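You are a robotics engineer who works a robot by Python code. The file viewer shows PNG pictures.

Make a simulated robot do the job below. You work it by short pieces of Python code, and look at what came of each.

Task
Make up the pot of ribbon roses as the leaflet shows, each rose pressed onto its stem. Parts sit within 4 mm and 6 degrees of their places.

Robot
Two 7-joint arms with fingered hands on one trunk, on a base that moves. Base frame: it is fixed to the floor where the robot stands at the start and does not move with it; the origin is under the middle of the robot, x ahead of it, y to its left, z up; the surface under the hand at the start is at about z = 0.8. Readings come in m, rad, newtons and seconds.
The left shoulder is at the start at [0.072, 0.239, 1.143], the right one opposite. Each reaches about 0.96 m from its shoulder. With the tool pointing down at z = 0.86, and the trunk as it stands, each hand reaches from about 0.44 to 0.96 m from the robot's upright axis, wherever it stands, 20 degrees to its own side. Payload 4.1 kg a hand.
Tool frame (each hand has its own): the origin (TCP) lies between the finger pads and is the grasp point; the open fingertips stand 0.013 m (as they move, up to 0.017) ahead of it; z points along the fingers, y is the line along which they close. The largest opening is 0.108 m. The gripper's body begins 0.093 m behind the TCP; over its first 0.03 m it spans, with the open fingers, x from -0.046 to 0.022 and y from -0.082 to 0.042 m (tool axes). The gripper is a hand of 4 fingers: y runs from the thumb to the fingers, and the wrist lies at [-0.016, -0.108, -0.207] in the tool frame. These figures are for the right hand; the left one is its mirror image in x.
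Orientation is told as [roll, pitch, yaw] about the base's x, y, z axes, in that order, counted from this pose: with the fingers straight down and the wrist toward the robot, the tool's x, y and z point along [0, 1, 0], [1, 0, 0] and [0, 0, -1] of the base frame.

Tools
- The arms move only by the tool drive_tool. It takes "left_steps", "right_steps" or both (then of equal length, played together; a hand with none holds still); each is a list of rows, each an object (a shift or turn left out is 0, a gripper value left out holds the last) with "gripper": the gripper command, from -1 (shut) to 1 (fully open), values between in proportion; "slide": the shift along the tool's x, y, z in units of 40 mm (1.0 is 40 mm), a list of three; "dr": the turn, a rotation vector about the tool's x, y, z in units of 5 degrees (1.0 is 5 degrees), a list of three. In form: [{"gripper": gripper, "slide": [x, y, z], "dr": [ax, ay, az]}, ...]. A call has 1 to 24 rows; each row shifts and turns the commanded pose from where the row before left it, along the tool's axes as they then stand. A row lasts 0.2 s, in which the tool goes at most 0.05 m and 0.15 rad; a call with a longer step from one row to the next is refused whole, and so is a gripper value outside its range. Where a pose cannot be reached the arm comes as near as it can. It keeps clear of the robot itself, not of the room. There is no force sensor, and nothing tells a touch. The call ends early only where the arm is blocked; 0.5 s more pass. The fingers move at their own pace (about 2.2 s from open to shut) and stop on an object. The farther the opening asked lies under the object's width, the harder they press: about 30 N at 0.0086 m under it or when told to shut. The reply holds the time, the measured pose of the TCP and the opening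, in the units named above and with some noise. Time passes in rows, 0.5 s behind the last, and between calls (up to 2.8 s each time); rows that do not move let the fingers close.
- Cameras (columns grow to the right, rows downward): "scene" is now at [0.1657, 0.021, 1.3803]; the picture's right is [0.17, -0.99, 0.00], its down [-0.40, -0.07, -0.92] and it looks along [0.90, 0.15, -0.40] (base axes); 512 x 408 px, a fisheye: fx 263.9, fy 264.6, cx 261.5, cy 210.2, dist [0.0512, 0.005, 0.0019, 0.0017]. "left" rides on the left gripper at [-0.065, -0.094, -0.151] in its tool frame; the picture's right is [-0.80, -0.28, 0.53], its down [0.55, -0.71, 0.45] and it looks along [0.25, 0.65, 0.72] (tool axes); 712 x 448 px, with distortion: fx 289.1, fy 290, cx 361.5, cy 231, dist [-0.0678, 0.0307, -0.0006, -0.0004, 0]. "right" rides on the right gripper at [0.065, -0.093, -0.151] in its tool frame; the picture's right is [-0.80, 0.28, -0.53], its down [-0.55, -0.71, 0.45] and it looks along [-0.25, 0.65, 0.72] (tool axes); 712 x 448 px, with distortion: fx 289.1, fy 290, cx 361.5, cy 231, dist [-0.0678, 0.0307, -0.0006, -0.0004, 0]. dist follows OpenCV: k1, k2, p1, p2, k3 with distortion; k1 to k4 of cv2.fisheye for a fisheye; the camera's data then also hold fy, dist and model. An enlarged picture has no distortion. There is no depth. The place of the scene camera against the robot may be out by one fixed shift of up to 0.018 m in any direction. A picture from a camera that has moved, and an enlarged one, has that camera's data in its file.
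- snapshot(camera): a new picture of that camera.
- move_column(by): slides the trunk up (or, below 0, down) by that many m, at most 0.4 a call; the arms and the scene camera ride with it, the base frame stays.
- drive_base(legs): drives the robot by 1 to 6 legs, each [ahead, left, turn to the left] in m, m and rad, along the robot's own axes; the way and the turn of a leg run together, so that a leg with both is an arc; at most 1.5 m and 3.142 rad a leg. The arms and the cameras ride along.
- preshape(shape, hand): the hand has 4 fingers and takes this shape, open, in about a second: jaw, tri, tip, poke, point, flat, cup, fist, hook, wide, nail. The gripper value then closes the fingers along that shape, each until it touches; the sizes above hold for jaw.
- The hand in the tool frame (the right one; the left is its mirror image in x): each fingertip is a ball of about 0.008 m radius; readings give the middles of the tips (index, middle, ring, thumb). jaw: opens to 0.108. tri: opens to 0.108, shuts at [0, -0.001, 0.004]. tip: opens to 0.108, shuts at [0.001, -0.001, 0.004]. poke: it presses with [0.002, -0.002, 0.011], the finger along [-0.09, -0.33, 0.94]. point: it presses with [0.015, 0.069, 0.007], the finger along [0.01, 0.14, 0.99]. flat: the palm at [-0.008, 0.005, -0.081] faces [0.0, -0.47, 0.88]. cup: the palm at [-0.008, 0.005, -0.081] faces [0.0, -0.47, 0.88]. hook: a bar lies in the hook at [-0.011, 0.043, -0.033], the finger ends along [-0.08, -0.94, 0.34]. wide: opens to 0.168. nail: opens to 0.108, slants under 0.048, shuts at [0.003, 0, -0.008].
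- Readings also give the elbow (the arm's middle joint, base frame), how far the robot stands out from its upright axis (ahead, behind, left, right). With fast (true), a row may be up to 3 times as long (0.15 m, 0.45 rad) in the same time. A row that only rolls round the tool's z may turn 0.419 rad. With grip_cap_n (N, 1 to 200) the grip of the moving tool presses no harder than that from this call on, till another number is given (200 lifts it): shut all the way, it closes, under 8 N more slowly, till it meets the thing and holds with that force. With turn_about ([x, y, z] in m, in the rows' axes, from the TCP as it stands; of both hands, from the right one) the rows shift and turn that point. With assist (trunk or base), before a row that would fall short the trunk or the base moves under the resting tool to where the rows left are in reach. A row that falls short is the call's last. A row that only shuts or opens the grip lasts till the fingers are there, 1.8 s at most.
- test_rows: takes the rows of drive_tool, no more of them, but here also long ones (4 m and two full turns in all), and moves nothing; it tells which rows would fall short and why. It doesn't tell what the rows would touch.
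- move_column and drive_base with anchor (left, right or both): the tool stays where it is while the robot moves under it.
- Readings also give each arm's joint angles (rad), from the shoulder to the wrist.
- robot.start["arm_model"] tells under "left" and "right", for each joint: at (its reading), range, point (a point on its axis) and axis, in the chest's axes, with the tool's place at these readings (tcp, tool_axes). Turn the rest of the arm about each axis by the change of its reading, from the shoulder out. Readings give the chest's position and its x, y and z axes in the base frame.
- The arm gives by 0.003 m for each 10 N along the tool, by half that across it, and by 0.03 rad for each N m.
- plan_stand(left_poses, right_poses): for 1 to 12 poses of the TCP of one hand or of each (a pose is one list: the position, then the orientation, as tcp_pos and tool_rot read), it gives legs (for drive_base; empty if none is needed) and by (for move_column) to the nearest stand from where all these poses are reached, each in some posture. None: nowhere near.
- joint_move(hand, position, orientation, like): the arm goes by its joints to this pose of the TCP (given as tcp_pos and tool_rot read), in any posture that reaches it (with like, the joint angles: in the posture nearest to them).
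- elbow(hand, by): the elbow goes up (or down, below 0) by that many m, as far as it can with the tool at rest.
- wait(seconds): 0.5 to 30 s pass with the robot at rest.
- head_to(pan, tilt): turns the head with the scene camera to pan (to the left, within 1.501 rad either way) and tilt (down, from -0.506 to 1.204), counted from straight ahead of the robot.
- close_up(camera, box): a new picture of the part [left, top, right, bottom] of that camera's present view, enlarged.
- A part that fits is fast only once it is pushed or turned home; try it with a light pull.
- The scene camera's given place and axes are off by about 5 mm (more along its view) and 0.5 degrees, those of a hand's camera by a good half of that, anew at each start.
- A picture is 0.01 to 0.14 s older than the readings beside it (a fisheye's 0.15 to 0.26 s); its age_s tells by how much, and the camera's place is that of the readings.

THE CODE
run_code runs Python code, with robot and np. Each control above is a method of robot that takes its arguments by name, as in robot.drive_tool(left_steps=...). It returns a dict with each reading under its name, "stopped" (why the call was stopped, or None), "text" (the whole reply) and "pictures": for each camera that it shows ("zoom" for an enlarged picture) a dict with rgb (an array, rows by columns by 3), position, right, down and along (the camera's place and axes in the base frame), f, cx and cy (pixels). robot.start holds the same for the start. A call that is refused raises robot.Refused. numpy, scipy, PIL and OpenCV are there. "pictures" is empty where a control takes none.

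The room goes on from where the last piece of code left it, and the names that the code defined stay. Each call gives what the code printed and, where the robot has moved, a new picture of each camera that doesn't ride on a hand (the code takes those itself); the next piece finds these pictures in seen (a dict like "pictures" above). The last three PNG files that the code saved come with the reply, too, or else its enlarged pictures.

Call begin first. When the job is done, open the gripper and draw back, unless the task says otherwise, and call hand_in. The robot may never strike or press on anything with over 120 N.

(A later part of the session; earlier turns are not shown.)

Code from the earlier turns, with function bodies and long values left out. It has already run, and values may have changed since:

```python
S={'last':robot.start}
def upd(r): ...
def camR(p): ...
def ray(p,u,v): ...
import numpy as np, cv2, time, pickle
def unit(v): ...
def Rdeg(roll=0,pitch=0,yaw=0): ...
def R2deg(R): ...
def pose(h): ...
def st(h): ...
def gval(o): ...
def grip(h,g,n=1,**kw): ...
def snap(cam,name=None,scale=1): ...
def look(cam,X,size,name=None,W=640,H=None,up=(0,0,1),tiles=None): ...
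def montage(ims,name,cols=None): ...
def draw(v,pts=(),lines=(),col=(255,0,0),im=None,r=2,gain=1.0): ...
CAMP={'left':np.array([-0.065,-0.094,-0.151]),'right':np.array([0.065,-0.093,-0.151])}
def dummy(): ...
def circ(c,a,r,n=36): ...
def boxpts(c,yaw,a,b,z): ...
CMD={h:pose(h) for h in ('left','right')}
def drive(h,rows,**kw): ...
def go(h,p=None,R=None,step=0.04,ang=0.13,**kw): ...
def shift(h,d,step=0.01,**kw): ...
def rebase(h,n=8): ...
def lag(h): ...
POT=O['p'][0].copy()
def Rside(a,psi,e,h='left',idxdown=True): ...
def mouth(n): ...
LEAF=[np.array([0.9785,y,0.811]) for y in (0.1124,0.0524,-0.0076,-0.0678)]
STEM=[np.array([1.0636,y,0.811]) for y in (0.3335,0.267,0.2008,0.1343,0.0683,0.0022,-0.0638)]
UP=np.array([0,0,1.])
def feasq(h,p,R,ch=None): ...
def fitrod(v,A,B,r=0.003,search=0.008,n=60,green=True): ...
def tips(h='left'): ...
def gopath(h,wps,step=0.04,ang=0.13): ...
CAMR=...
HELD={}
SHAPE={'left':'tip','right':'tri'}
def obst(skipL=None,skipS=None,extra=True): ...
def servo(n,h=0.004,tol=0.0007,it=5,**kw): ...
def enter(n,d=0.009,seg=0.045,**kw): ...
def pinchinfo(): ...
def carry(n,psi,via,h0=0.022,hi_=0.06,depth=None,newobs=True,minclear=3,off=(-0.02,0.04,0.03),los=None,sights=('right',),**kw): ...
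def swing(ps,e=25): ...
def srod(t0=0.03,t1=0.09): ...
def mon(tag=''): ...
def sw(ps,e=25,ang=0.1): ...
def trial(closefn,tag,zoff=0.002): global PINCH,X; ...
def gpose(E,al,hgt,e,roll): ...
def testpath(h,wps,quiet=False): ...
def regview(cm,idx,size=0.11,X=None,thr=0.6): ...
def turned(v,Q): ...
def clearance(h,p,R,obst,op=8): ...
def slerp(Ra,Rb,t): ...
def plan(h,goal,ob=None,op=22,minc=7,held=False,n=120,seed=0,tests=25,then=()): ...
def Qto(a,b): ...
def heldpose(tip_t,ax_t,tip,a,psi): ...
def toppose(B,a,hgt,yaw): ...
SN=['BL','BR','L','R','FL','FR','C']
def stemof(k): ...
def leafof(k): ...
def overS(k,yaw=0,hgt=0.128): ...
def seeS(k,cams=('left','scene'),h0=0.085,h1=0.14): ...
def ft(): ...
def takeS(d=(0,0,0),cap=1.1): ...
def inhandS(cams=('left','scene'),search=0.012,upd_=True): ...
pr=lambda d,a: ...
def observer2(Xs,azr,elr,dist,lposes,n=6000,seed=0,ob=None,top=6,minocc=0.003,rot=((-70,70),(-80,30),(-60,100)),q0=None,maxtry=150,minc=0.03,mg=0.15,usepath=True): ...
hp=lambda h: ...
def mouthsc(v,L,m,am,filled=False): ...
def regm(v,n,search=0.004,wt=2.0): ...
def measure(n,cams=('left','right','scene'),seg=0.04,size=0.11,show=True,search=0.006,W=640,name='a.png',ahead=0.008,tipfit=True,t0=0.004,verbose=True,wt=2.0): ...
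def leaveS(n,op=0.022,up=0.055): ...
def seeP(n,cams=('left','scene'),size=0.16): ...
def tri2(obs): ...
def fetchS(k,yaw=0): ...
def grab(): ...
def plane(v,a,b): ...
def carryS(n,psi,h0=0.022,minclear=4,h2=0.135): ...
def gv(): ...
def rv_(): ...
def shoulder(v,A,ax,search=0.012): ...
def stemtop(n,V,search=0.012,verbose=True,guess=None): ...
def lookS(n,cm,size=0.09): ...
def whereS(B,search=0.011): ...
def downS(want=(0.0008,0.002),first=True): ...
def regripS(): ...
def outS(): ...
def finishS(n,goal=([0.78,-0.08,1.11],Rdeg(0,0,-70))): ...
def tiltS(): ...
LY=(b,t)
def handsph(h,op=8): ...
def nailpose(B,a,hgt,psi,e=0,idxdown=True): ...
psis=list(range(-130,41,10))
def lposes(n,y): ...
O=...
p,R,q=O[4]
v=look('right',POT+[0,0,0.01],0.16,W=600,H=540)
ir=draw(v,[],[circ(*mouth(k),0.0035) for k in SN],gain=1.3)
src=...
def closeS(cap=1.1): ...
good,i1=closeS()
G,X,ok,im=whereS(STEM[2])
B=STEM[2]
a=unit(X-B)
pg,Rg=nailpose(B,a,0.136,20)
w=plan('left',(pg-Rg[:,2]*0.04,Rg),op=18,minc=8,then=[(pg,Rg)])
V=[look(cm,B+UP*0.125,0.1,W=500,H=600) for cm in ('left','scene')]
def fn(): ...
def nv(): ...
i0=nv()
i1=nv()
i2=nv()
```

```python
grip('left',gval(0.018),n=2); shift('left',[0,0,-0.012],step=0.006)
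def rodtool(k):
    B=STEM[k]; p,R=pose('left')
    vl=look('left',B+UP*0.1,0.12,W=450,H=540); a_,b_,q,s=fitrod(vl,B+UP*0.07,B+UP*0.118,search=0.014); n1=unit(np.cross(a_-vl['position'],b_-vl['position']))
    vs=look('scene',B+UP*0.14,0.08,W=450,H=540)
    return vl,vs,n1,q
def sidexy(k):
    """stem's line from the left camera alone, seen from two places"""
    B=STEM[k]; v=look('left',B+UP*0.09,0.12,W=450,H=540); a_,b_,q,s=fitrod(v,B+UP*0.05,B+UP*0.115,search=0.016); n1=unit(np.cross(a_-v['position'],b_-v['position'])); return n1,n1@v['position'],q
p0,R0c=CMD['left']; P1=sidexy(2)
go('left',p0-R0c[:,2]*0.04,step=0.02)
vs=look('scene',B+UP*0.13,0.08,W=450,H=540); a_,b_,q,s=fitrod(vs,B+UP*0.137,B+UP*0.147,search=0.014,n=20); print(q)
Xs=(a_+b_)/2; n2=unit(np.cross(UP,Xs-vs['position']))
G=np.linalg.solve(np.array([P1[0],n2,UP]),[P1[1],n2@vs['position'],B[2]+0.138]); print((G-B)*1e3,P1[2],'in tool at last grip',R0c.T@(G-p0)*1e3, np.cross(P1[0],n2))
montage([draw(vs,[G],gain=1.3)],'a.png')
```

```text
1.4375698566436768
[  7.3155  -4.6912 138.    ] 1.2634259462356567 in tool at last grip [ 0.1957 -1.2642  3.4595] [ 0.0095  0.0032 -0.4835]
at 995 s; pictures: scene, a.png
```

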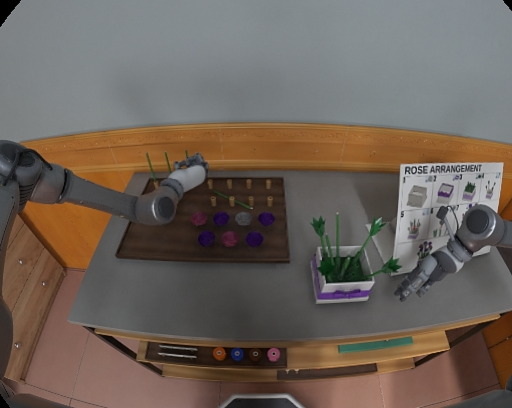

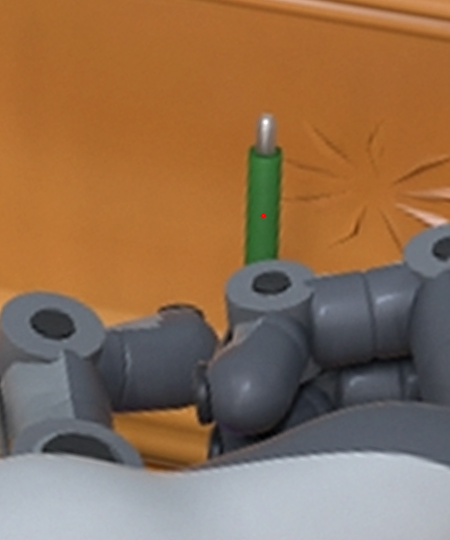

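```python
a=unit(G-B); R1=Rside(a,20,0); p1=G-R1@np.array([-0.002,0,-0.0065])
go('left',p1-R1[:,2]*0.015,R1,step=0.012); rebase('left',3); go('left',p1,R1,step=0.006); print(lag('left'),fn())
def nv():
    p,R=pose('left'); return draw(look('left',p-UP*0.05,0.15,W=450,H=600),tips()[[0,3]],gain=1.4)
i0=nv(); grip('left',-1,n=3,grip_cap_n=3); print('closed',fn()); i1=nv()
shift('left',[0,0,0.012],step=0.004); print('lifted',fn(),S['last']['time']); i2=nv()
vs=look('scene',B+UP*0.14,0.08,W=450,H=600)
montage([i0,i1,i2,draw(vs,[B+a*0.157,B+a*0.169],gain=1.3)],'a.png')
```

```text
[-0.1  0.4 -0.4] [[-1.7, 16.9, -7.4], [-1.1, -17.1, -9.0]]
closed [[-3.5, 7.9, -7.8], [-1.9, -9.5, -9.1]]
lifted [[-3.5, 7.9, -7.8], [-1.9, -9.5, -9.1]] 999.9
at 1000 s; pictures: scene, a.png
```

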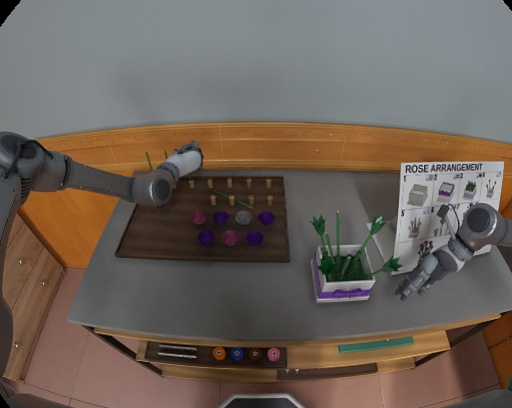

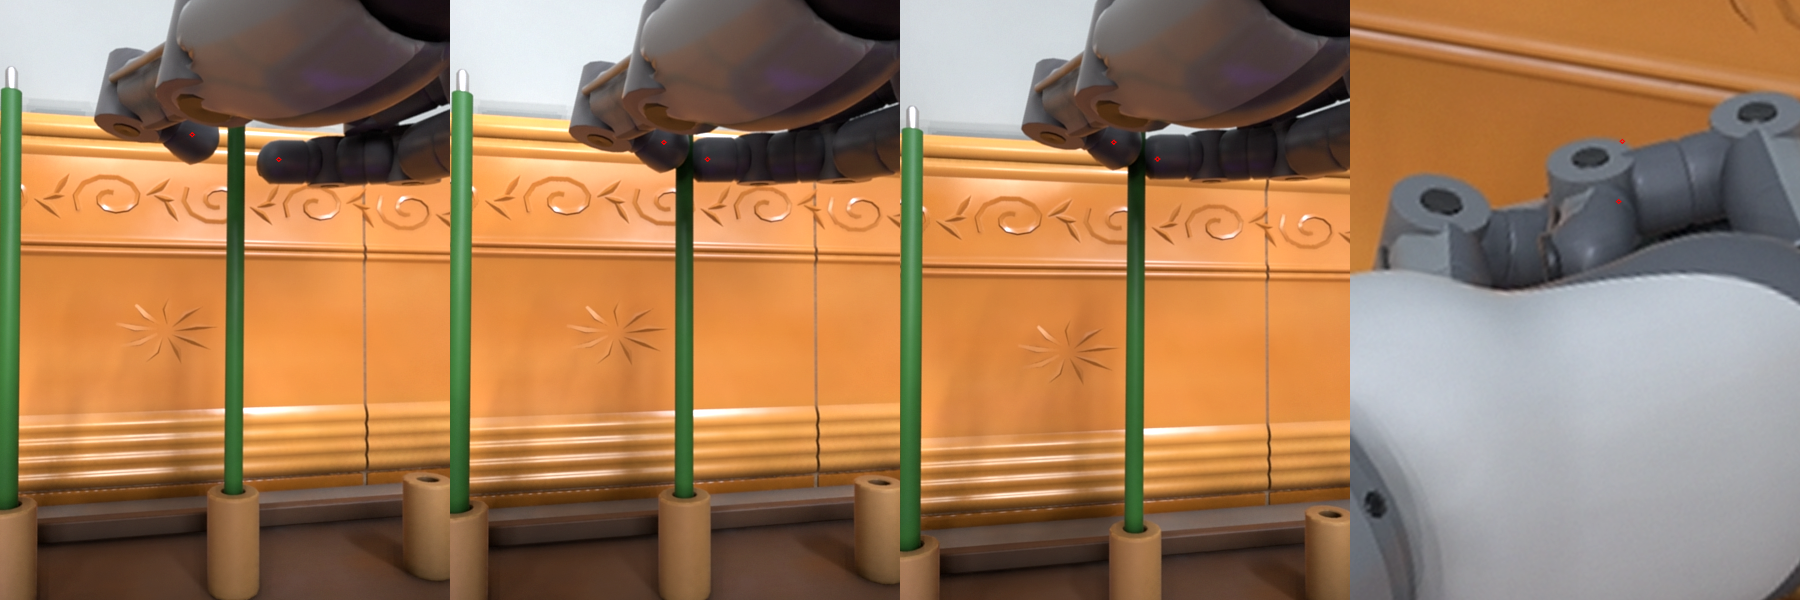

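```python
src='''
def handview(c=(0,0,0),size=0.08,W=450,H=540,upt=(1,0,0)):
    """view fixed in the tool frame (no dependence on noisy readings)"""
    raw=snap('left'); R=camR(raw)@CAMR['left'].T; U,_,V=np.linalg.svd(R); R=U@V; p=raw['position']-R@CAMP['left']
    return look('left',p+R@np.array(c),size,W=W,H=H,up=R@np.array(upt,float)),p,R
def rodinview(search=0.01):
    t,a=HELD['tip'],HELD['ax']; v,p,R=handview(t+a*0.075,0.12,upt=a); a_,b_,q,s=fitrod(v,p+R@(t+a*0.03),p+R@(t+a*0.112),search=search)
    return v,round(float((a_-p-R@(t+a*0.03))@s*1e3),2),round(float((b_-p-R@(t+a*0.112))@s*1e3),2),round(q,2)
'''
open('lib16.py','a').write(src); exec(src)
HELD.update(tip=np.array([-0.002-0.138,0,-0.0065]),ax=np.array([1.,0,0]))
print(rodinview()[1:],fn())
for i in range(3):
    rows=[{'slide':[z,0,0],'dr':[w,0,0]} for z,w in [(0.1,0.6),(0.05,0.6),(-0.1,-0.6),(-0.1,-0.6),(-0.1,-0.6),(0,-0.6),(0.1,0.6),(0.05,0.6)]*2]
    drive('left',rows); o=rodinview(); print(S['last']['time'],o[1:],fn())
montage([draw(o[0],[],gain=1.3)],'a.png')
```

```text
(-1.3, 0.05, 1.38) [[-3.5, 7.9, -7.8], [-1.9, -9.5, -9.1]]
1003.6 (-1.55, 0.15, 1.38) [[-3.5, 7.9, -7.8], [-1.9, -9.5, -9.1]]
1007.3 (-1.9, 0.25, 1.37) [[-3.5, 7.9, -7.8], [-1.4, -9.8, -8.6]]
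1011.0 (-1.25, 0.47, 1.37) [[-3.5, 7.9, -7.8], [-1.8, -9.1, -9.3]]
at 1011 s; pictures: scene, a.png
```

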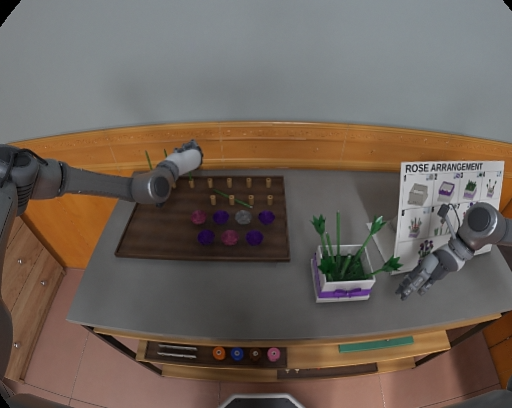

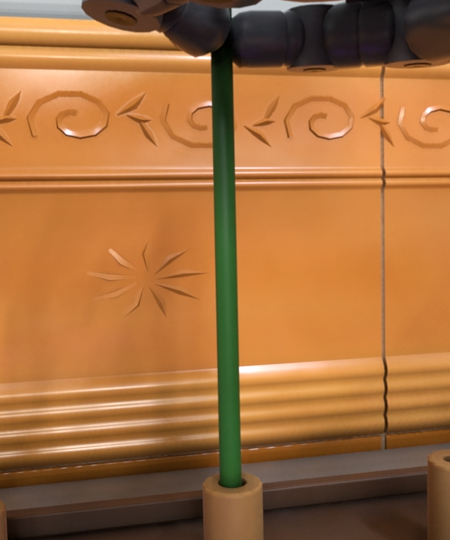

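```python
for i in range(6):
    drive('left',rows); o=rodinview(); print(S['last']['time'],o[1:],fn())
    f=fn()
    if f[0][1]-f[1][1]<13: break
montage([draw(o[0],[],gain=1.3)],'a.png')
```

```text
1014.7 (-1.98, 0.33, 1.37) [[-3.5, 7.9, -7.8], [-1.8, -9.1, -9.3]]
1018.4 (-1.2, 0.43, 1.37) [[-3.5, 7.9, -7.8], [-1.8, -9.1, -9.3]]
1022.1 (-0.83, 1.2, 1.37) [[-3.5, 7.9, -7.8], [-1.4, -7.8, -8.1]]
1025.9 (-1.85, 1.38, 1.36) [[-3.4, 7.1, -6.5], [-2.0, -8.2, -9.0]]
1029.6 (-1.7, 1.62, 1.32) [[-3.4, 7.1, -6.5], [-2.0, -8.2, -9.0]]
1033.3 (-1.12, 1.92, 1.31) [[-3.4, 7.1, -6.5], [-2.0, -8.2, -9.0]]
at 1033 s; pictures: scene, a.png
```

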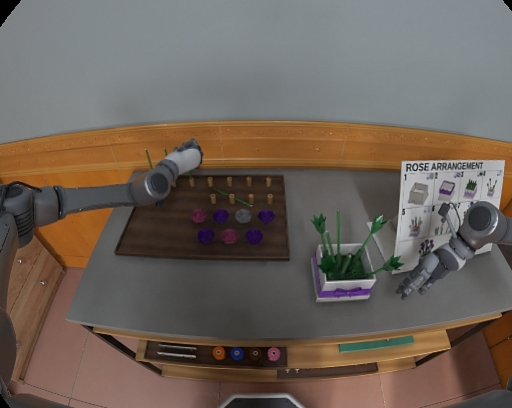

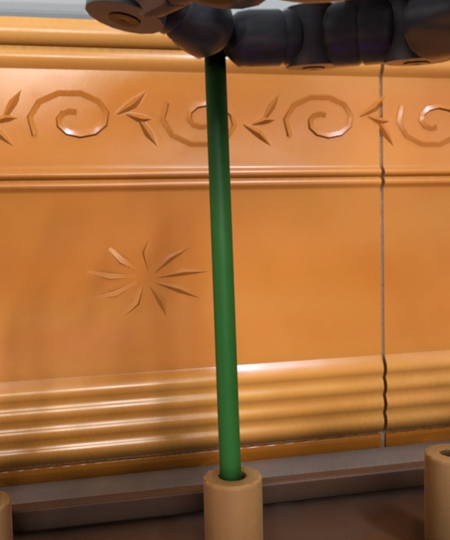

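```python
for i in range(6):
    drive('left',rows); o=rodinview(); print(S['last']['time'],o[1:],fn())
    f=fn()
    if f[0][1]-f[1][1]<12.5: break
p,R=pose('left'); vs=look('scene',p,0.08,W=450,H=540)
montage([draw(o[0],[],gain=1.3),draw(handview((0,0,0),0.05)[0],[],gain=2.2),draw(vs,[],gain=1.3)],'a.png')
```

```text
1037.0 (-1.0, 6.5, 1.33) [[-2.8, 5.8, -6.8], [-1.8, -6.3, -9.3]]
at 1037 s; pictures: scene, a.png
```

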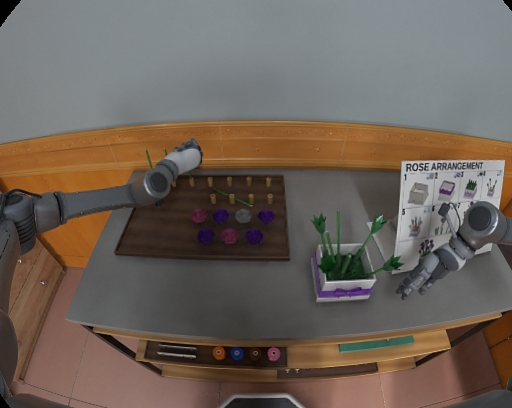

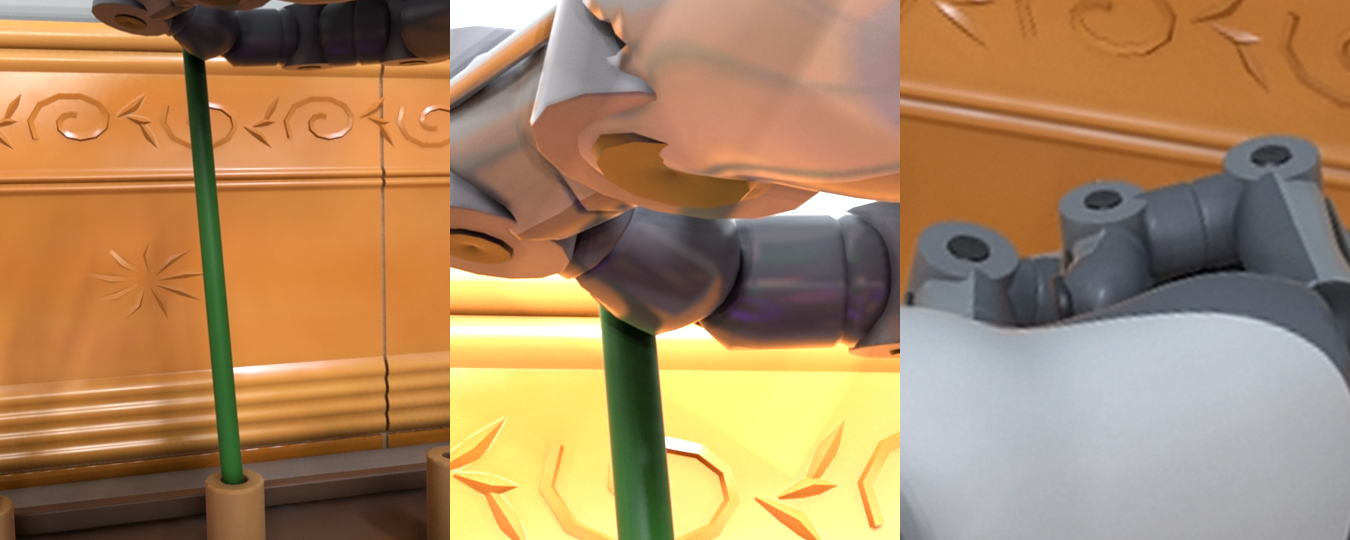

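```python
grip('left',gval(0.02),n=2); p,R=CMD['left']; go('left',p-R[:,2]*0.05,step=0.015)
w=plan('left',([0.95,0.17,1.06],Rdeg(0,-20,0)),op=20,minc=10); gopath('left',w,step=0.03)
r=upd(robot.preshape(shape='tri',hand='left')); SHAPE['left']='tri'; grip('left',gval(0.022),n=2,grip_cap_n=3)
src='''
def closeS(cap=1.1):
    B=HELD['B']; r=grip('left',-1,n=3,grip_cap_n=cap); f0=ft()
    p,R=pose('left'); HELD.update(tip=R.T@(B-p),ax=R.T@HELD['ax0'])
    shift('left',[0,0,0.012],step=0.004); f1=ft(); F=np.array(f1)
    print('closed',f0,'lifted',f1,'T-I %.1f T-M %.1f I-M %.1f'%tuple(np.linalg.norm(F[i]-F[j]) for i,j in ((2,0),(2,1),(0,1))))
    good=abs(f1[0][1]-f1[1][1])<1.7 and np.abs(np.array(f0)-f1).max()<0.1
    return good
def pinview(): return draw(handview((0,0,0.0),0.06,W=330,H=440,upt=(0,0,-1))[0],[],gain=1.4)
'''
open('lib16.py','a').write(src); exec(src)
overS(2); i0=downS(want=(0.0014,0.002)); ims=[pinview()]; good=closeS(); ims.append(pinview()); print(good); montage(ims,'a.png')
```

```text
plan 1 [38]
plan 1 [24]
   stem at grip height, tool mm [-4.7  1.8 58.4] scores 1.17 0.93
   stem at grip height, tool mm [0.4 0.4 2.8] scores 1.27 0.94
   stem at grip height, tool mm [0.2 4.5 3.9] scores 1.26 0.94
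   stem at grip height, tool mm [2.5 2.4 4.9] scores 1.26 0.94
   stem at grip height, tool mm [2.5 2.3 4.9] scores 1.26 0.95
closed [[-8.8, 6.1, 3.6], [9.1, 6.9, 3.1], [-1.9, -4.6, 4.1]] lifted [[-8.6, 5.3, 4.1], [9.1, 6.9, 3.1], [-2.3, -4.2, 3.5]] T-I 11.4 T-M 15.9 I-M 17.8
False
at 1054 s; pictures: scene, a.png
```

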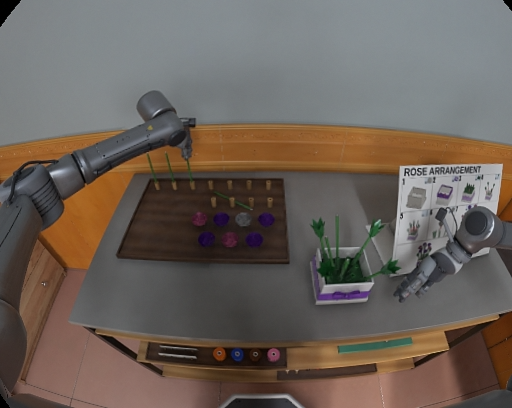

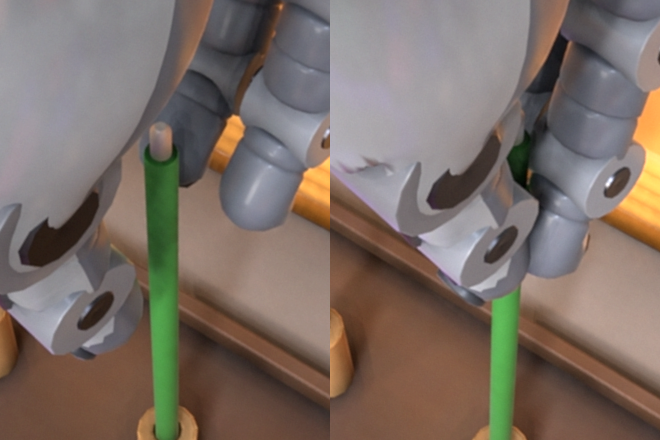

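```python
src='''
def rodinview(search=0.01,t0=0.03,t1=0.10):
    t,a=HELD['tip'],HELD['ax']; v,p,R=handview(t+a*0.085,0.11,upt=a,H=600); A,B=p+R@(t+a*t0),p+R@(t+a*t1); a_,b_,q,s=fitrod(v,A,B,search=search)
    return v,round(float((a_-A)@s*1e3),2),round(float((b_-B)@s*1e3),2),round(q,2)
WIG=[{'slide':[0,0,z],'dr':[0,0,w]} for z,w in [(-0.1,0.6),(-0.05,0.6),(0.1,-0.6),(0.1,-0.6),(0.1,-0.6),(0,-0.6),(-0.1,0.6),(-0.05,0.6)]*2]
'''
open('lib16.py','a').write(src); exec(src)
print(rodinview()[1:]); ims=[pinview()]
for i in range(5):
    drive('left',WIG); o=rodinview(); print(S['last']['time'],o[1:],ft()); ims.append(pinview())
montage(ims,'a.png')
```

```text
(-4.7, -3.78, 1.14)
1058.0 (-4.42, -3.77, 1.15) [[-8.6, 5.3, 4.1], [9.1, 6.9, 3.1], [-2.3, -4.2, 3.5]]
1061.6 (-5.2, -4.1, 1.16) [[-8.6, 5.3, 4.1], [9.1, 6.9, 3.1], [-2.3, -4.2, 3.5]]
1065.1 (-5.23, -4.28, 1.15) [[-8.6, 5.3, 4.1], [9.1, 6.9, 3.1], [-2.3, -4.2, 3.5]]
1068.7 (-4.6, -4.15, 1.16) [[-8.6, 5.3, 4.1], [9.0, 6.1, 3.2], [-2.3, -4.2, 3.5]]
1072.3 (-5.2, -4.4, 1.18) [[-8.6, 5.3, 4.1], [9.0, 6.1, 3.2], [-2.1, -4.3, 3.0]]
at 1072 s; pictures: scene, a.png
```

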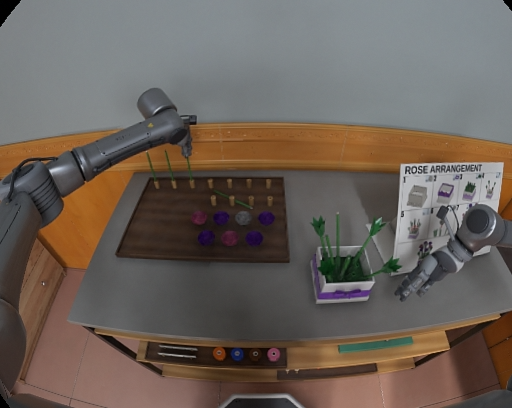

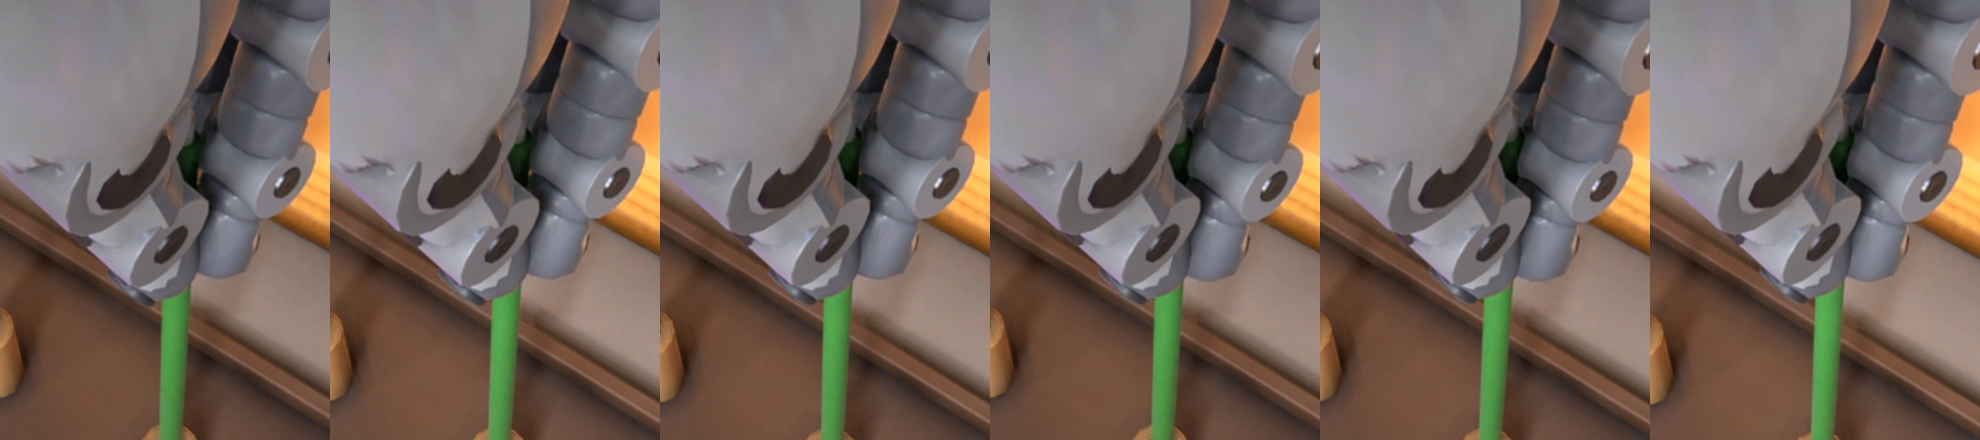

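```python
p,R=CMD['left']; tgt=STEM[2][:2]+[0.0,-0.002]-np.array([0.004,0.0005]); print(p[:2]-tgt)
shift('left',np.r_[tgt-p[:2],0],step=0.003); regripS()
i0=downS(want=(0.0012,0.0015),first=False); print('lean',np.degrees(np.arccos(HELD['ax0'][2]))); ims=[pinview()]; good=closeS(); ims.append(pinview()); print(good); montage(ims,'a.png')
```

```text
[ 0.0029 -0.0024]
   stem at grip height, tool mm [ 0.  15.   4.3] scores 1.14 0.93
   stem at grip height, tool mm [1.2 3.  4.2] scores 1.14 0.94
   stem at grip height, tool mm [2.  0.3 2.8] scores 1.16 0.94
   stem at grip height, tool mm [0.2 3.1 3.7] scores 1.11 0.93
lean 4.534487051488661
closed [[-9.1, 7.4, 4.4], [9.3, 6.3, 4.2], [-0.5, -7.6, 4.5]] lifted [[-9.1, 7.4, 4.4], [9.3, 6.3, 4.2], [-0.5, -7.6, 4.5]] T-I 17.3 T-M 17.0 I-M 18.4
True
at 1081 s; pictures: scene, a.png
```

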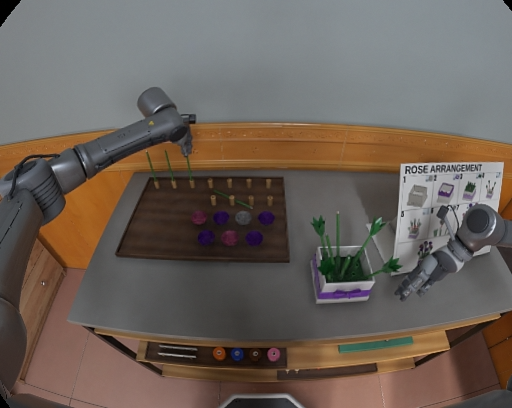

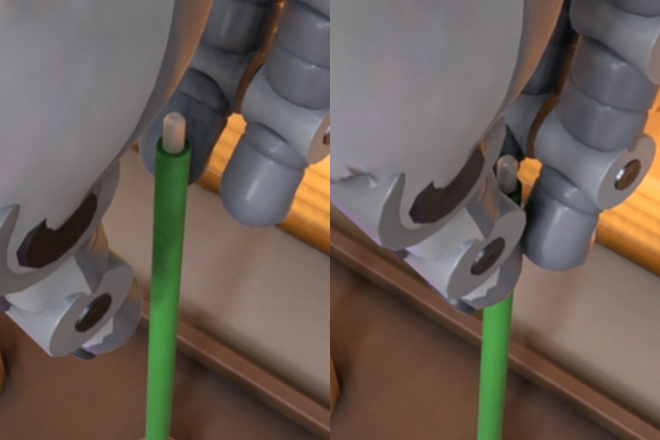

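```python
ims=[pinview()]; shift('left',[0,0,0.005],step=0.004); ims.append(pinview()); print(ft())
vs=look('scene',STEM[2]+UP*0.09,0.16,W=330,H=440); ims.append(draw(vs,[STEM[2]+UP*0.157],[[STEM[2],STEM[2]+UP*0.15]],gain=1.3))
vl=look('left',STEM[2]+UP*0.09,0.14,W=330,H=440); ims.append(draw(vl,[STEM[2]+UP*0.157],[[STEM[2],STEM[2]+UP*0.15]],gain=1.3)); montage(ims,'a.png'); st('left')
```

```text
[[-9.3, 9.0, 6.2], [9.3, 6.3, 4.2], [-1.3, -5.5, 3.7]]
left p [1.0709 0.1972 0.9577] rpy [ 0.   -0.06  0.11] open 0.0002 q [1.218, 0.77, -1.148, 1.292, 0.934, -1.056, 0.876] t 1082.3
at 1082 s; pictures: scene, a.png
```

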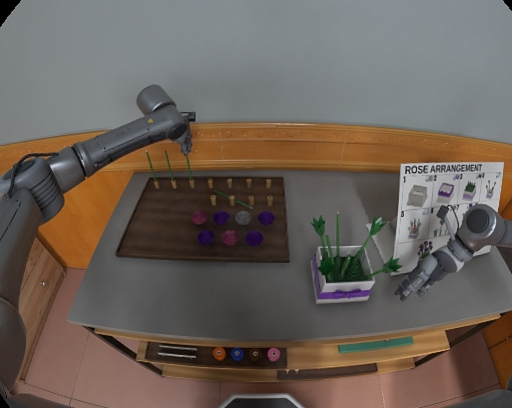

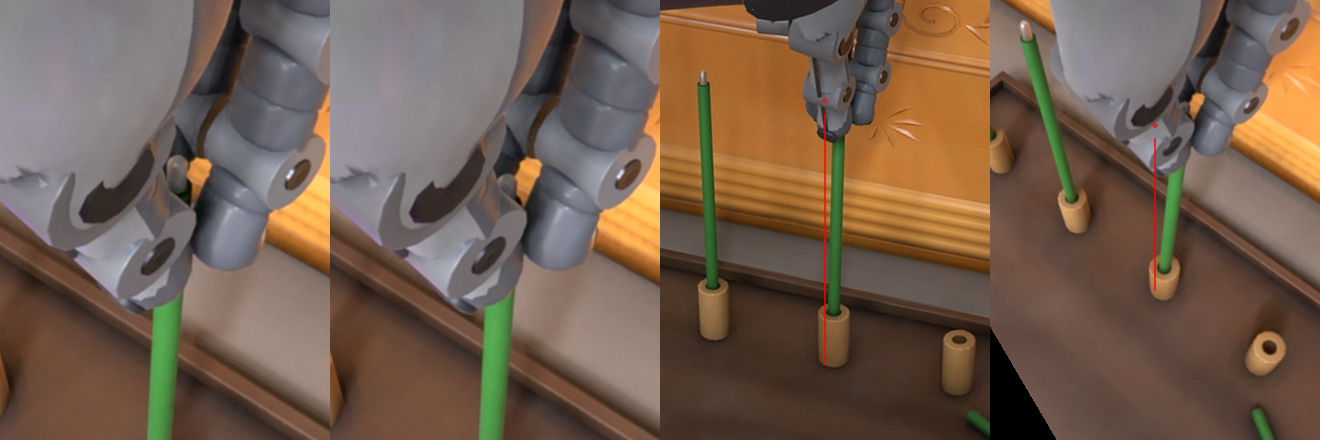

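```python
grip('left',gval(0.005),n=2); grip('left',gval(0.022),n=2); shift('left',[0,0,0.05],step=0.012)
vl=look('left',STEM[2]+[0,0,0.03],0.2,W=700,H=500); vs=look('scene',STEM[2]+[0,0,0.03],0.2,W=700,H=500)
G,X,ok,im=whereS(STEM[2]); print((X-STEM[2])*1e3)
montage([draw(v,[],[circ(b+UP*0.026,UP,0.007) for b in STEM],gain=1.3) for v in (vl,vs)]+[im],'a.png',2)
```

```text
stem at grip height, tool mm [-1.4  1.4 71.2] scores 1.11 0.00
[  9.2719  -4.5343 149.5   ]
at 1086 s; pictures: scene, a.png
```

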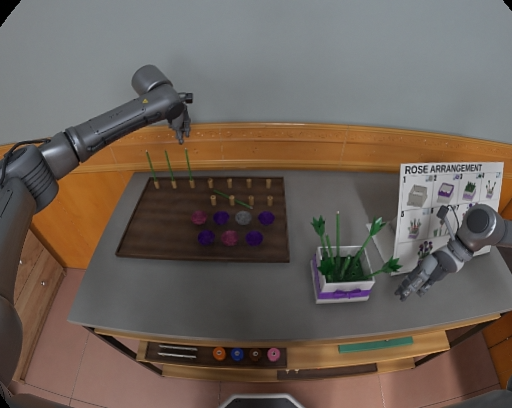

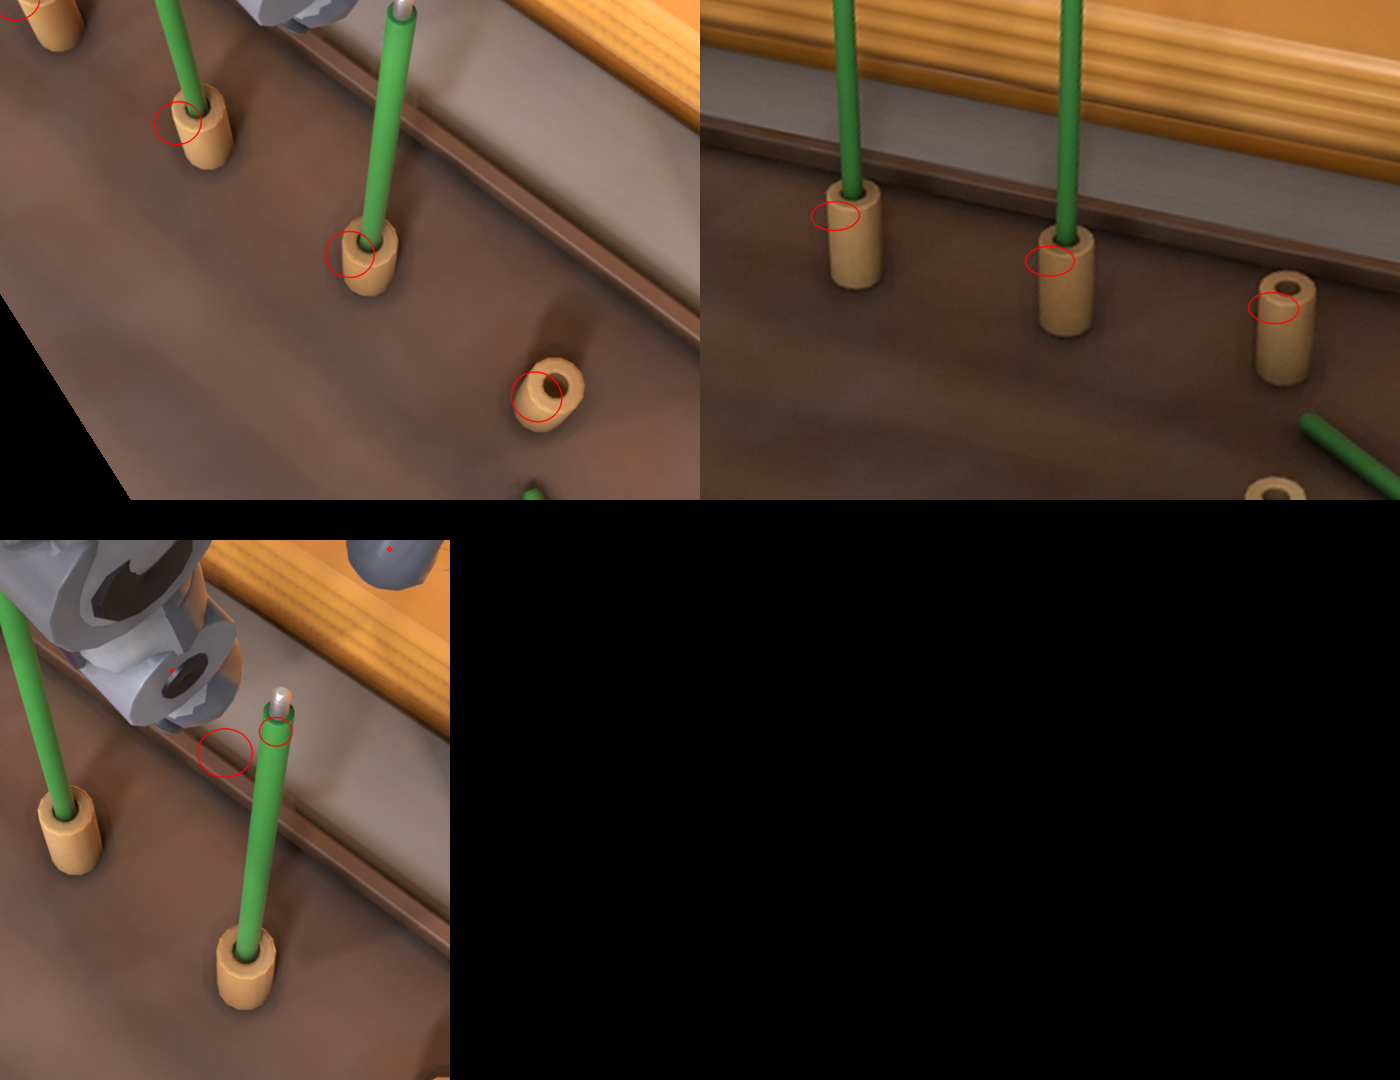

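```python
print({k:v for k,v in S['last'].items() if k.startswith('robot') or k.startswith('chest')})
v1=look('scene',POT,0.2,W=600,H=500); v2=look('scene',[0.97,0.06,0.82],0.3,W=900,H=500)
montage([draw(v1,[],[circ(*mouth(k),0.0035) for k in SN]+[boxpts(POT,0,0.102,0.119,POT[2])],gain=1.3),draw(v2,list(LY),[circ(b+UP*0.026,UP,0.007) for b in STEM+LEAF],gain=1.3)],'a.png')
```

```text
{'robot x, y, heading': [0.2298, 0.0303, 0.313], 'chest position': [0.2328, 0.0304, 1.2065], 'chest axes': [[0.9528, 0.3036, -0.0041], [-0.3036, 0.9528, 0.0011], [0.0042, 0.0002, 1.0]]}
at 1086 s; pictures: a.png
```

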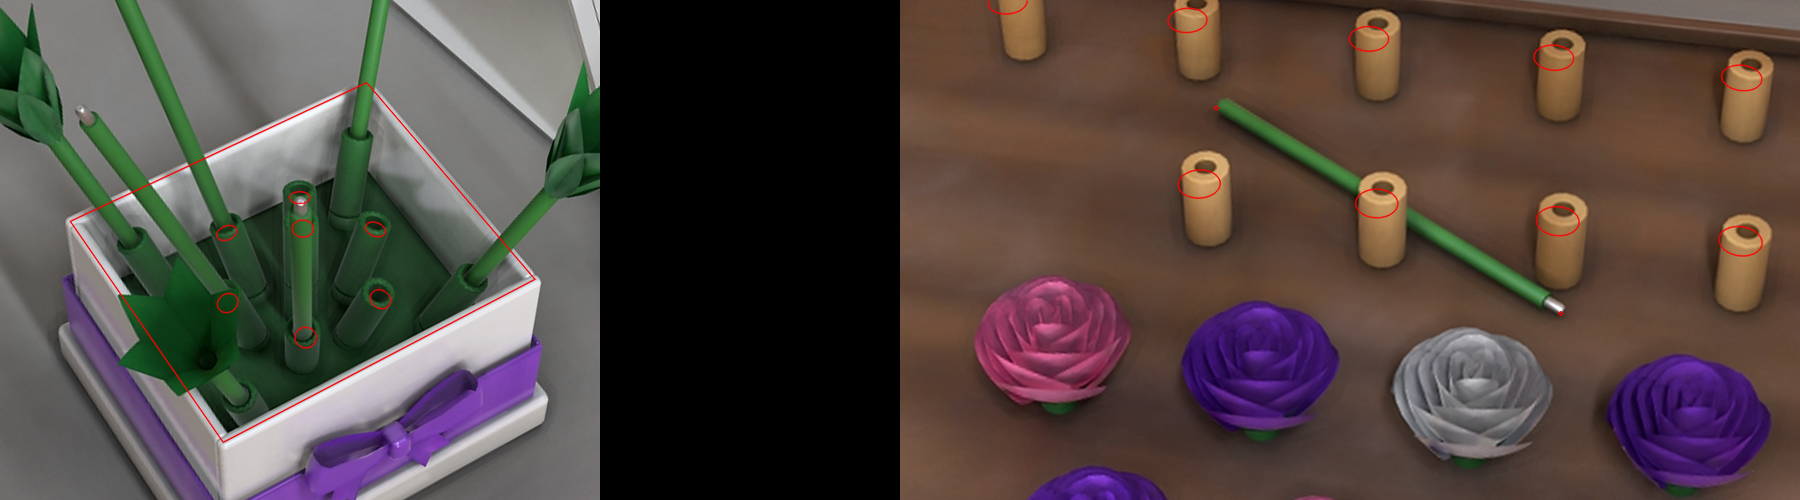

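```python
def atz(v,u,w,z):
    o,d=ray(v,u,w); return o+d*(z-o[2])/d[2]
for k,uv in ((1,(196,108)),(2,(371,243)),(3,(556,385))): print(k,(atz(vl,*uv,0.8395)-STEM[k])*1e3)
for k,uv in ((1,(853-700,193)),(2,(1066-700,238)),(3,(1288-700,287))): print(k,(atz(vs,*uv,0.8395)-STEM[k])*1e3)
dB=np.array([0.003,-0.0035,0])
for k in (0,1,2,3): STEM[k]=STEM[k]+dB
src='''
def pinpos():
    """pin's pixel in a view fixed to the hand"""
    v,p,R=handview((0,0,0.0),0.06,W=330,H=440,upt=(0,0,-1)); return draw(v,[],gain=1.4)
def closeS(cap=1.1,upright=True):
    B=HELD['B']; r=grip('left',-1,n=3,grip_cap_n=cap); f0=ft(); ims=[pinview()]
    if upright:
        d=-HELD['ax0']*0.128; d[2]=0
        if np.linalg.norm(d)>0.003: shift('left',d,step=0.003); ims.append(pinview())
    p,R=pose('left'); HELD.update(tip=R.T@(B-p),ax=R.T@UP)
    shift('left',[0,0,0.012],step=0.004); f1=ft(); F=np.array(f1); ims.append(pinview())
    print('closed',f0,'lifted',f1,'T-I %.1f T-M %.1f I-M %.1f'%tuple(np.linalg.norm(F[i]-F[j]) for i,j in ((2,0),(2,1),(0,1))))
    good=abs(f1[0][1]-f1[1][1])<1.7 and np.abs(np.array(f0)-f1).max()<0.1
    return good,ims
'''
open('lib16.py','a').write(src); exec(src)
overS(2); i0=downS(want=(0.0012,0.0015)); print('lean',np.degrees(np.arccos(HELD['ax0'][2]))); ims=[pinview()]; good,i1=closeS(); print(good); montage(ims+i1,'a.png')
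```

```text
1 [ 5.7159 -3.2434 31.    ]
2 [ 5.1057 -3.7685 31.    ]
3 [ 4.6708 -2.4226 31.    ]
1 [ 5.7511 -3.5695 31.    ]
2 [ 5.4259 -3.1338 31.    ]
3 [ 4.1777 -2.9161 31.    ]
plan 1 [24]
   stem at grip height, tool mm [ 0.8  8.2 58.6] scores 1.15 0.66
   stem at grip height, tool mm [0.3 3.9 3.6] scores 1.11 0.93
   stem at grip height, tool mm [1.2 1.3 4.6] scores 1.15 0.94
lean 2.817188763893356
closed [[-10.0, 2.8, 3.9], [9.6, 6.2, 3.7], [-1.2, -8.1, 3.9]] lifted [[-10.0, 2.8, 3.9], [9.6, 6.2, 3.7], [-0.6, -7.5, 3.0]] T-I 14.0 T-M 17.1 I-M 19.9
False
at 1094 s; pictures: scene, a.png
```

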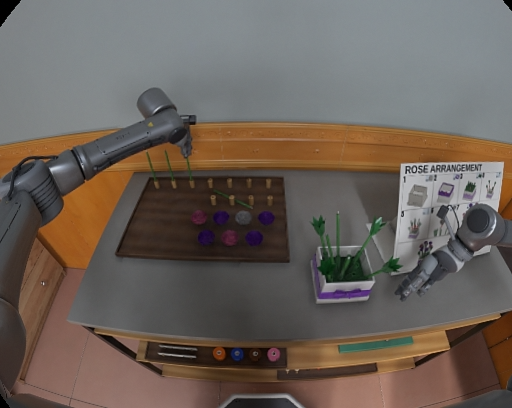

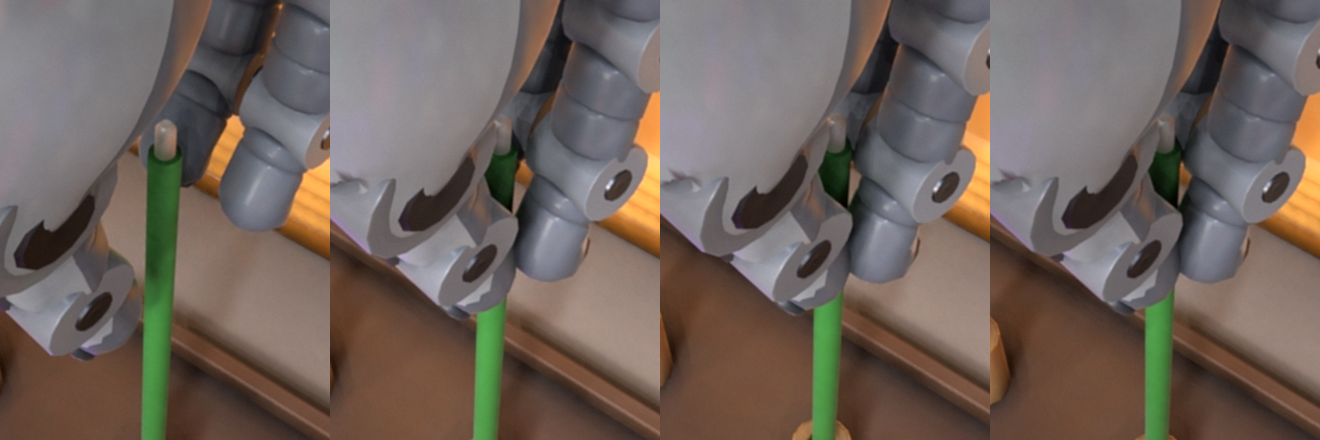

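```python
for k in (0,1,2,3): STEM[k]=STEM[k]+[0.002,0,0]
HELD['B']=STEM[2]; ims=[]
for i in range(5):
    regripS(); i0=downS(want=(0.0008,0.0015),first=False); print('lean %.1f'%np.degrees(np.arccos(HELD['ax0'][2]))); good,i1=closeS(); ims.append(i1[-1])
    if good: ims+=i1[:1]; break
print(good); montage(ims,'a.png')
```

```text
stem at grip height, tool mm [0.5 8.1 2.4] scores 1.21 0.94
   stem at grip height, tool mm [1.5 1.4 3.8] scores 1.23 0.93
lean 1.8
closed [[-9.7, 3.9, 4.6], [9.0, 6.2, 4.2], [-0.9, -8.3, 4.2]] lifted [[-9.7, 3.9, 4.6], [9.0, 6.2, 4.2], [-0.9, -8.3, 4.2]] T-I 15.0 T-M 17.6 I-M 18.8
   stem at grip height, tool mm [-1.5  5.8  2.3] scores 1.22 0.95
   stem at grip height, tool mm [0.3 1.7 2.8] scores 1.22 0.94
lean 2.3
closed [[-9.4, 6.8, 3.4], [8.9, 5.6, 4.3], [-1.5, -7.7, 3.1]] lifted [[-9.4, 6.8, 3.4], [8.8, 7.1, 3.9], [-1.5, -7.7, 3.1]] T-I 16.5 T-M 18.0 I-M 18.2
   stem at grip height, tool mm [0.9 2.4 3.2] scores 1.25 0.94
   stem at grip height, tool mm [0.8 2.5 3.1] scores 1.25 0.95
   stem at grip height, tool mm [1.8 1.  2.9] scores 1.25 0.95
   stem at grip height, tool mm [-1.   0.7  3.7] scores 1.27 0.94
lean 0.3
closed [[-9.1, 1.7, 4.5], [8.9, 5.8, 3.7], [-1.1, -8.0, 2.8]] lifted [[-9.1, 1.7, 4.5], [8.9, 5.8, 3.7], [-1.1, -8.0, 2.8]] T-I 12.7 T-M 17.1 I-M 18.5
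   stem at grip height, tool mm [0.6 6.8 3.7] scores 1.21 0.95
   stem at grip height, tool mm [-0.6  0.7  3.8] scores 1.21 0.95
   stem at grip height, tool mm [-0.2  1.1  2.6] scores 1.18 0.94
   stem at grip height, tool mm [0.5 1.6 1.8] scores 1.21 0.94
lean 2.0
closed [[-8.5, 5.5, 4.4], [8.7, 4.1, 4.1], [-0.2, -9.3, 3.6]] lifted [[-8.5, 5.5, 4.4], [9.8, 3.1, 3.9], [-0.2, -9.3, 3.6]] T-I 17.0 T-M 15.9 I-M 18.5
   stem at grip height, tool mm [-1.2  4.2  3.4] scores 1.27 0.95
   stem at grip height, tool mm [-0.8  2.3  3.3] scores 1.27 0.95
   stem at grip height, tool mm [3.  1.8 3. ] scores 1.15 0.95
   stem at grip height, tool mm [0.1 0.6 4.5] scores 1.27 0.94
lean 1.8
closed [[-8.3, -0.3, 3.8], [10.5, 4.5, 4.1], [-1.4, -9.0, 3.3]] lifted [[-7.9, -2.2, 3.0], [10.5, 4.3, 4.3], [-1.4, -9.0, 3.3]] T-I 9.4 T-M 17.9 I-M 19.6
False
at 1136 s; pictures: scene, a.png
```

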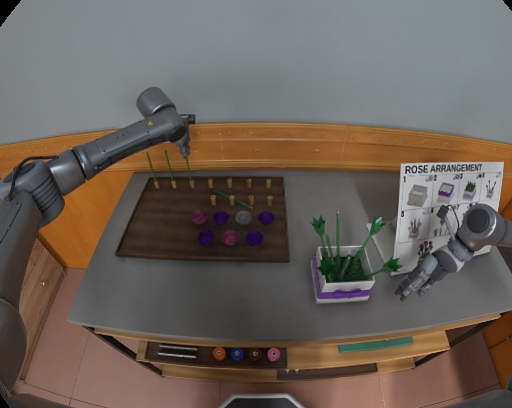

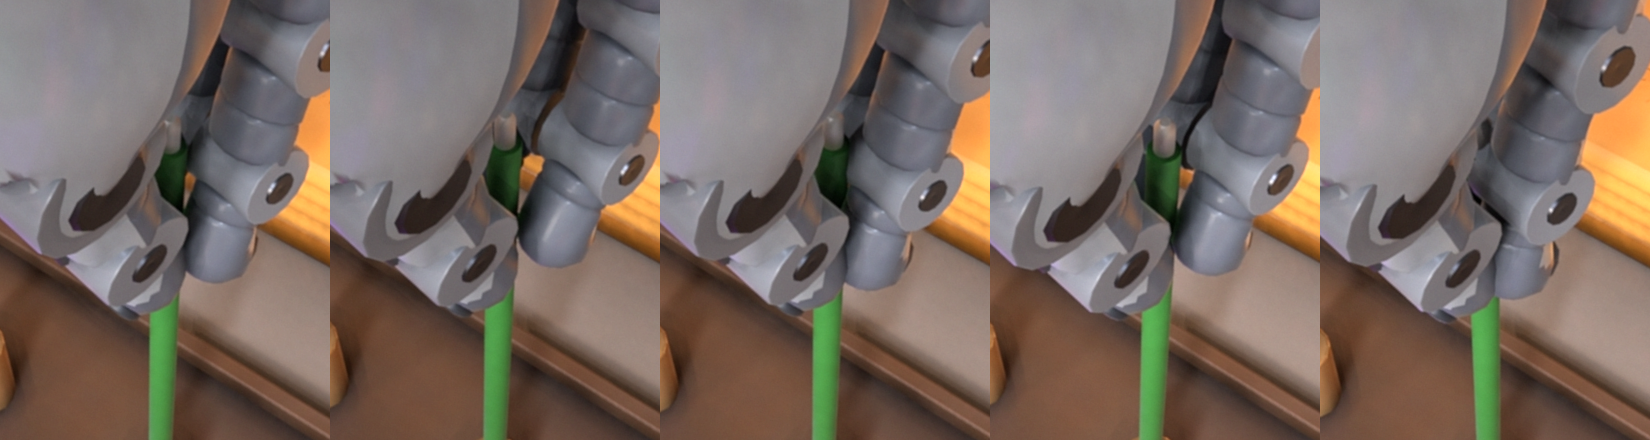

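```python
regripS(); shift('left',[0,0,0.06],step=0.012)
for cap in (1.1,2,4):
    grip('left',-1,n=3,grip_cap_n=cap); print('empty',cap,ft()); grip('left',gval(0.012),n=2)
SHAPE['left']='nail'; NP=np.array([-0.002,0,-0.008]); ob=obst()
for e in (30,45):
    print('e',e); print('     ',''.join('%4d'%x for x in psis))
    for n in ['BR','R','FR','C']:
        m,am=mouth(n); s=''
        for ps in psis:
            p,R=nailpose(m-am*0.02,am,0.136,ps,e); c=clearance('left',p,R,ob,16)*1000
            s+=('%4d'%min(c,99) if feasq('left',p,R) is not None else '   .')
        print('%-5s'%n,s)
    for k in (0,1,2):
        s=''
        for ps in psis:
            p,R=nailpose(STEM[k],UP,0.136,ps,e); c=clearance('left',p,R,obst(skipS=k),18)*1000
            s+=('%4d'%min(c,99) if feasq('left',p,R) is not None else '   .')
        print('S%d   '%k,s)
SHAPE['left']='tri'; dummy()
```

```text
empty 1.1 [[-9.8, 4.1, 4.5], [9.0, 5.2, 4.3], [-0.8, -7.2, 2.3]]
empty 2 [[-9.4, 3.9, 3.9], [8.6, 4.1, 3.4], [-1.2, -6.9, 3.5]]
empty 4 [[-9.7, 4.1, 4.3], [9.1, 2.8, 3.3], [-1.5, -7.1, 2.7]]
e 30
      -130-120-110-100 -90 -80 -70 -60 -50 -40 -30 -20 -10   0  10  20  30  40
BR       .   .   .  12  14  16  13  11   8   6   4   2   0   0  -1  -1  -1  -1
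R        .   2   1   1   2   5   4   4   4   4   7   9  14  19  24  22  19  16
FR       6  10  14  16  14  11   9   6   4   2   0  -1  -2  -1  -1  -1   0   .
C       22  25  22  19  17  19  21  20  21  23  22  22  21  20  21  23  22  22
S0       .   .   .   .   .   .   .   .   .   .   .  29  25  19  12   4   0  -3
S1       .   .   .   .   .   .   .   .   .   .   1   7  12  14  12   4   0  -3
S2       .   .   .   .   .   .   .   .   .   .   1   7  11  14  15  19  24  30
e 45
      -130-120-110-100 -90 -80 -70 -60 -50 -40 -30 -20 -10   0  10  20  30  40
BR       .   .   .  12  14  16  13  11   8   6   4   2   1   0   0  -1   0   0
R        .   .   1   1   2   5   6   6   6   8  11  14  18  24  24  22  19  17
FR       9  11  14  16  14  11   9   6   4   2   0   0  -1   0   0   0   2   4
C       29  27  25  23  24  23  21  20  20  23  26  23  21  20  20  23  26  23
S0       .   .   .   .   .   .   .   .   .   .   .   .  24  18  10   4   2   1
S1       .   .   .   .   .   .   .   .   .   .   .   7  11  14  10   4   1   0
S2       .   .   .   .   .   .   .   .   .   .   5   7  11  14  15  19  23  29
at 1150 s; pictures: scene, z.png
```

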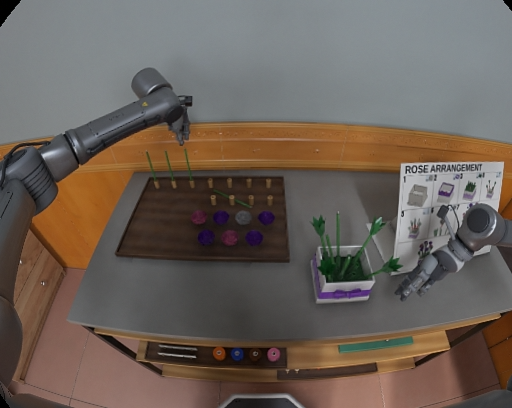

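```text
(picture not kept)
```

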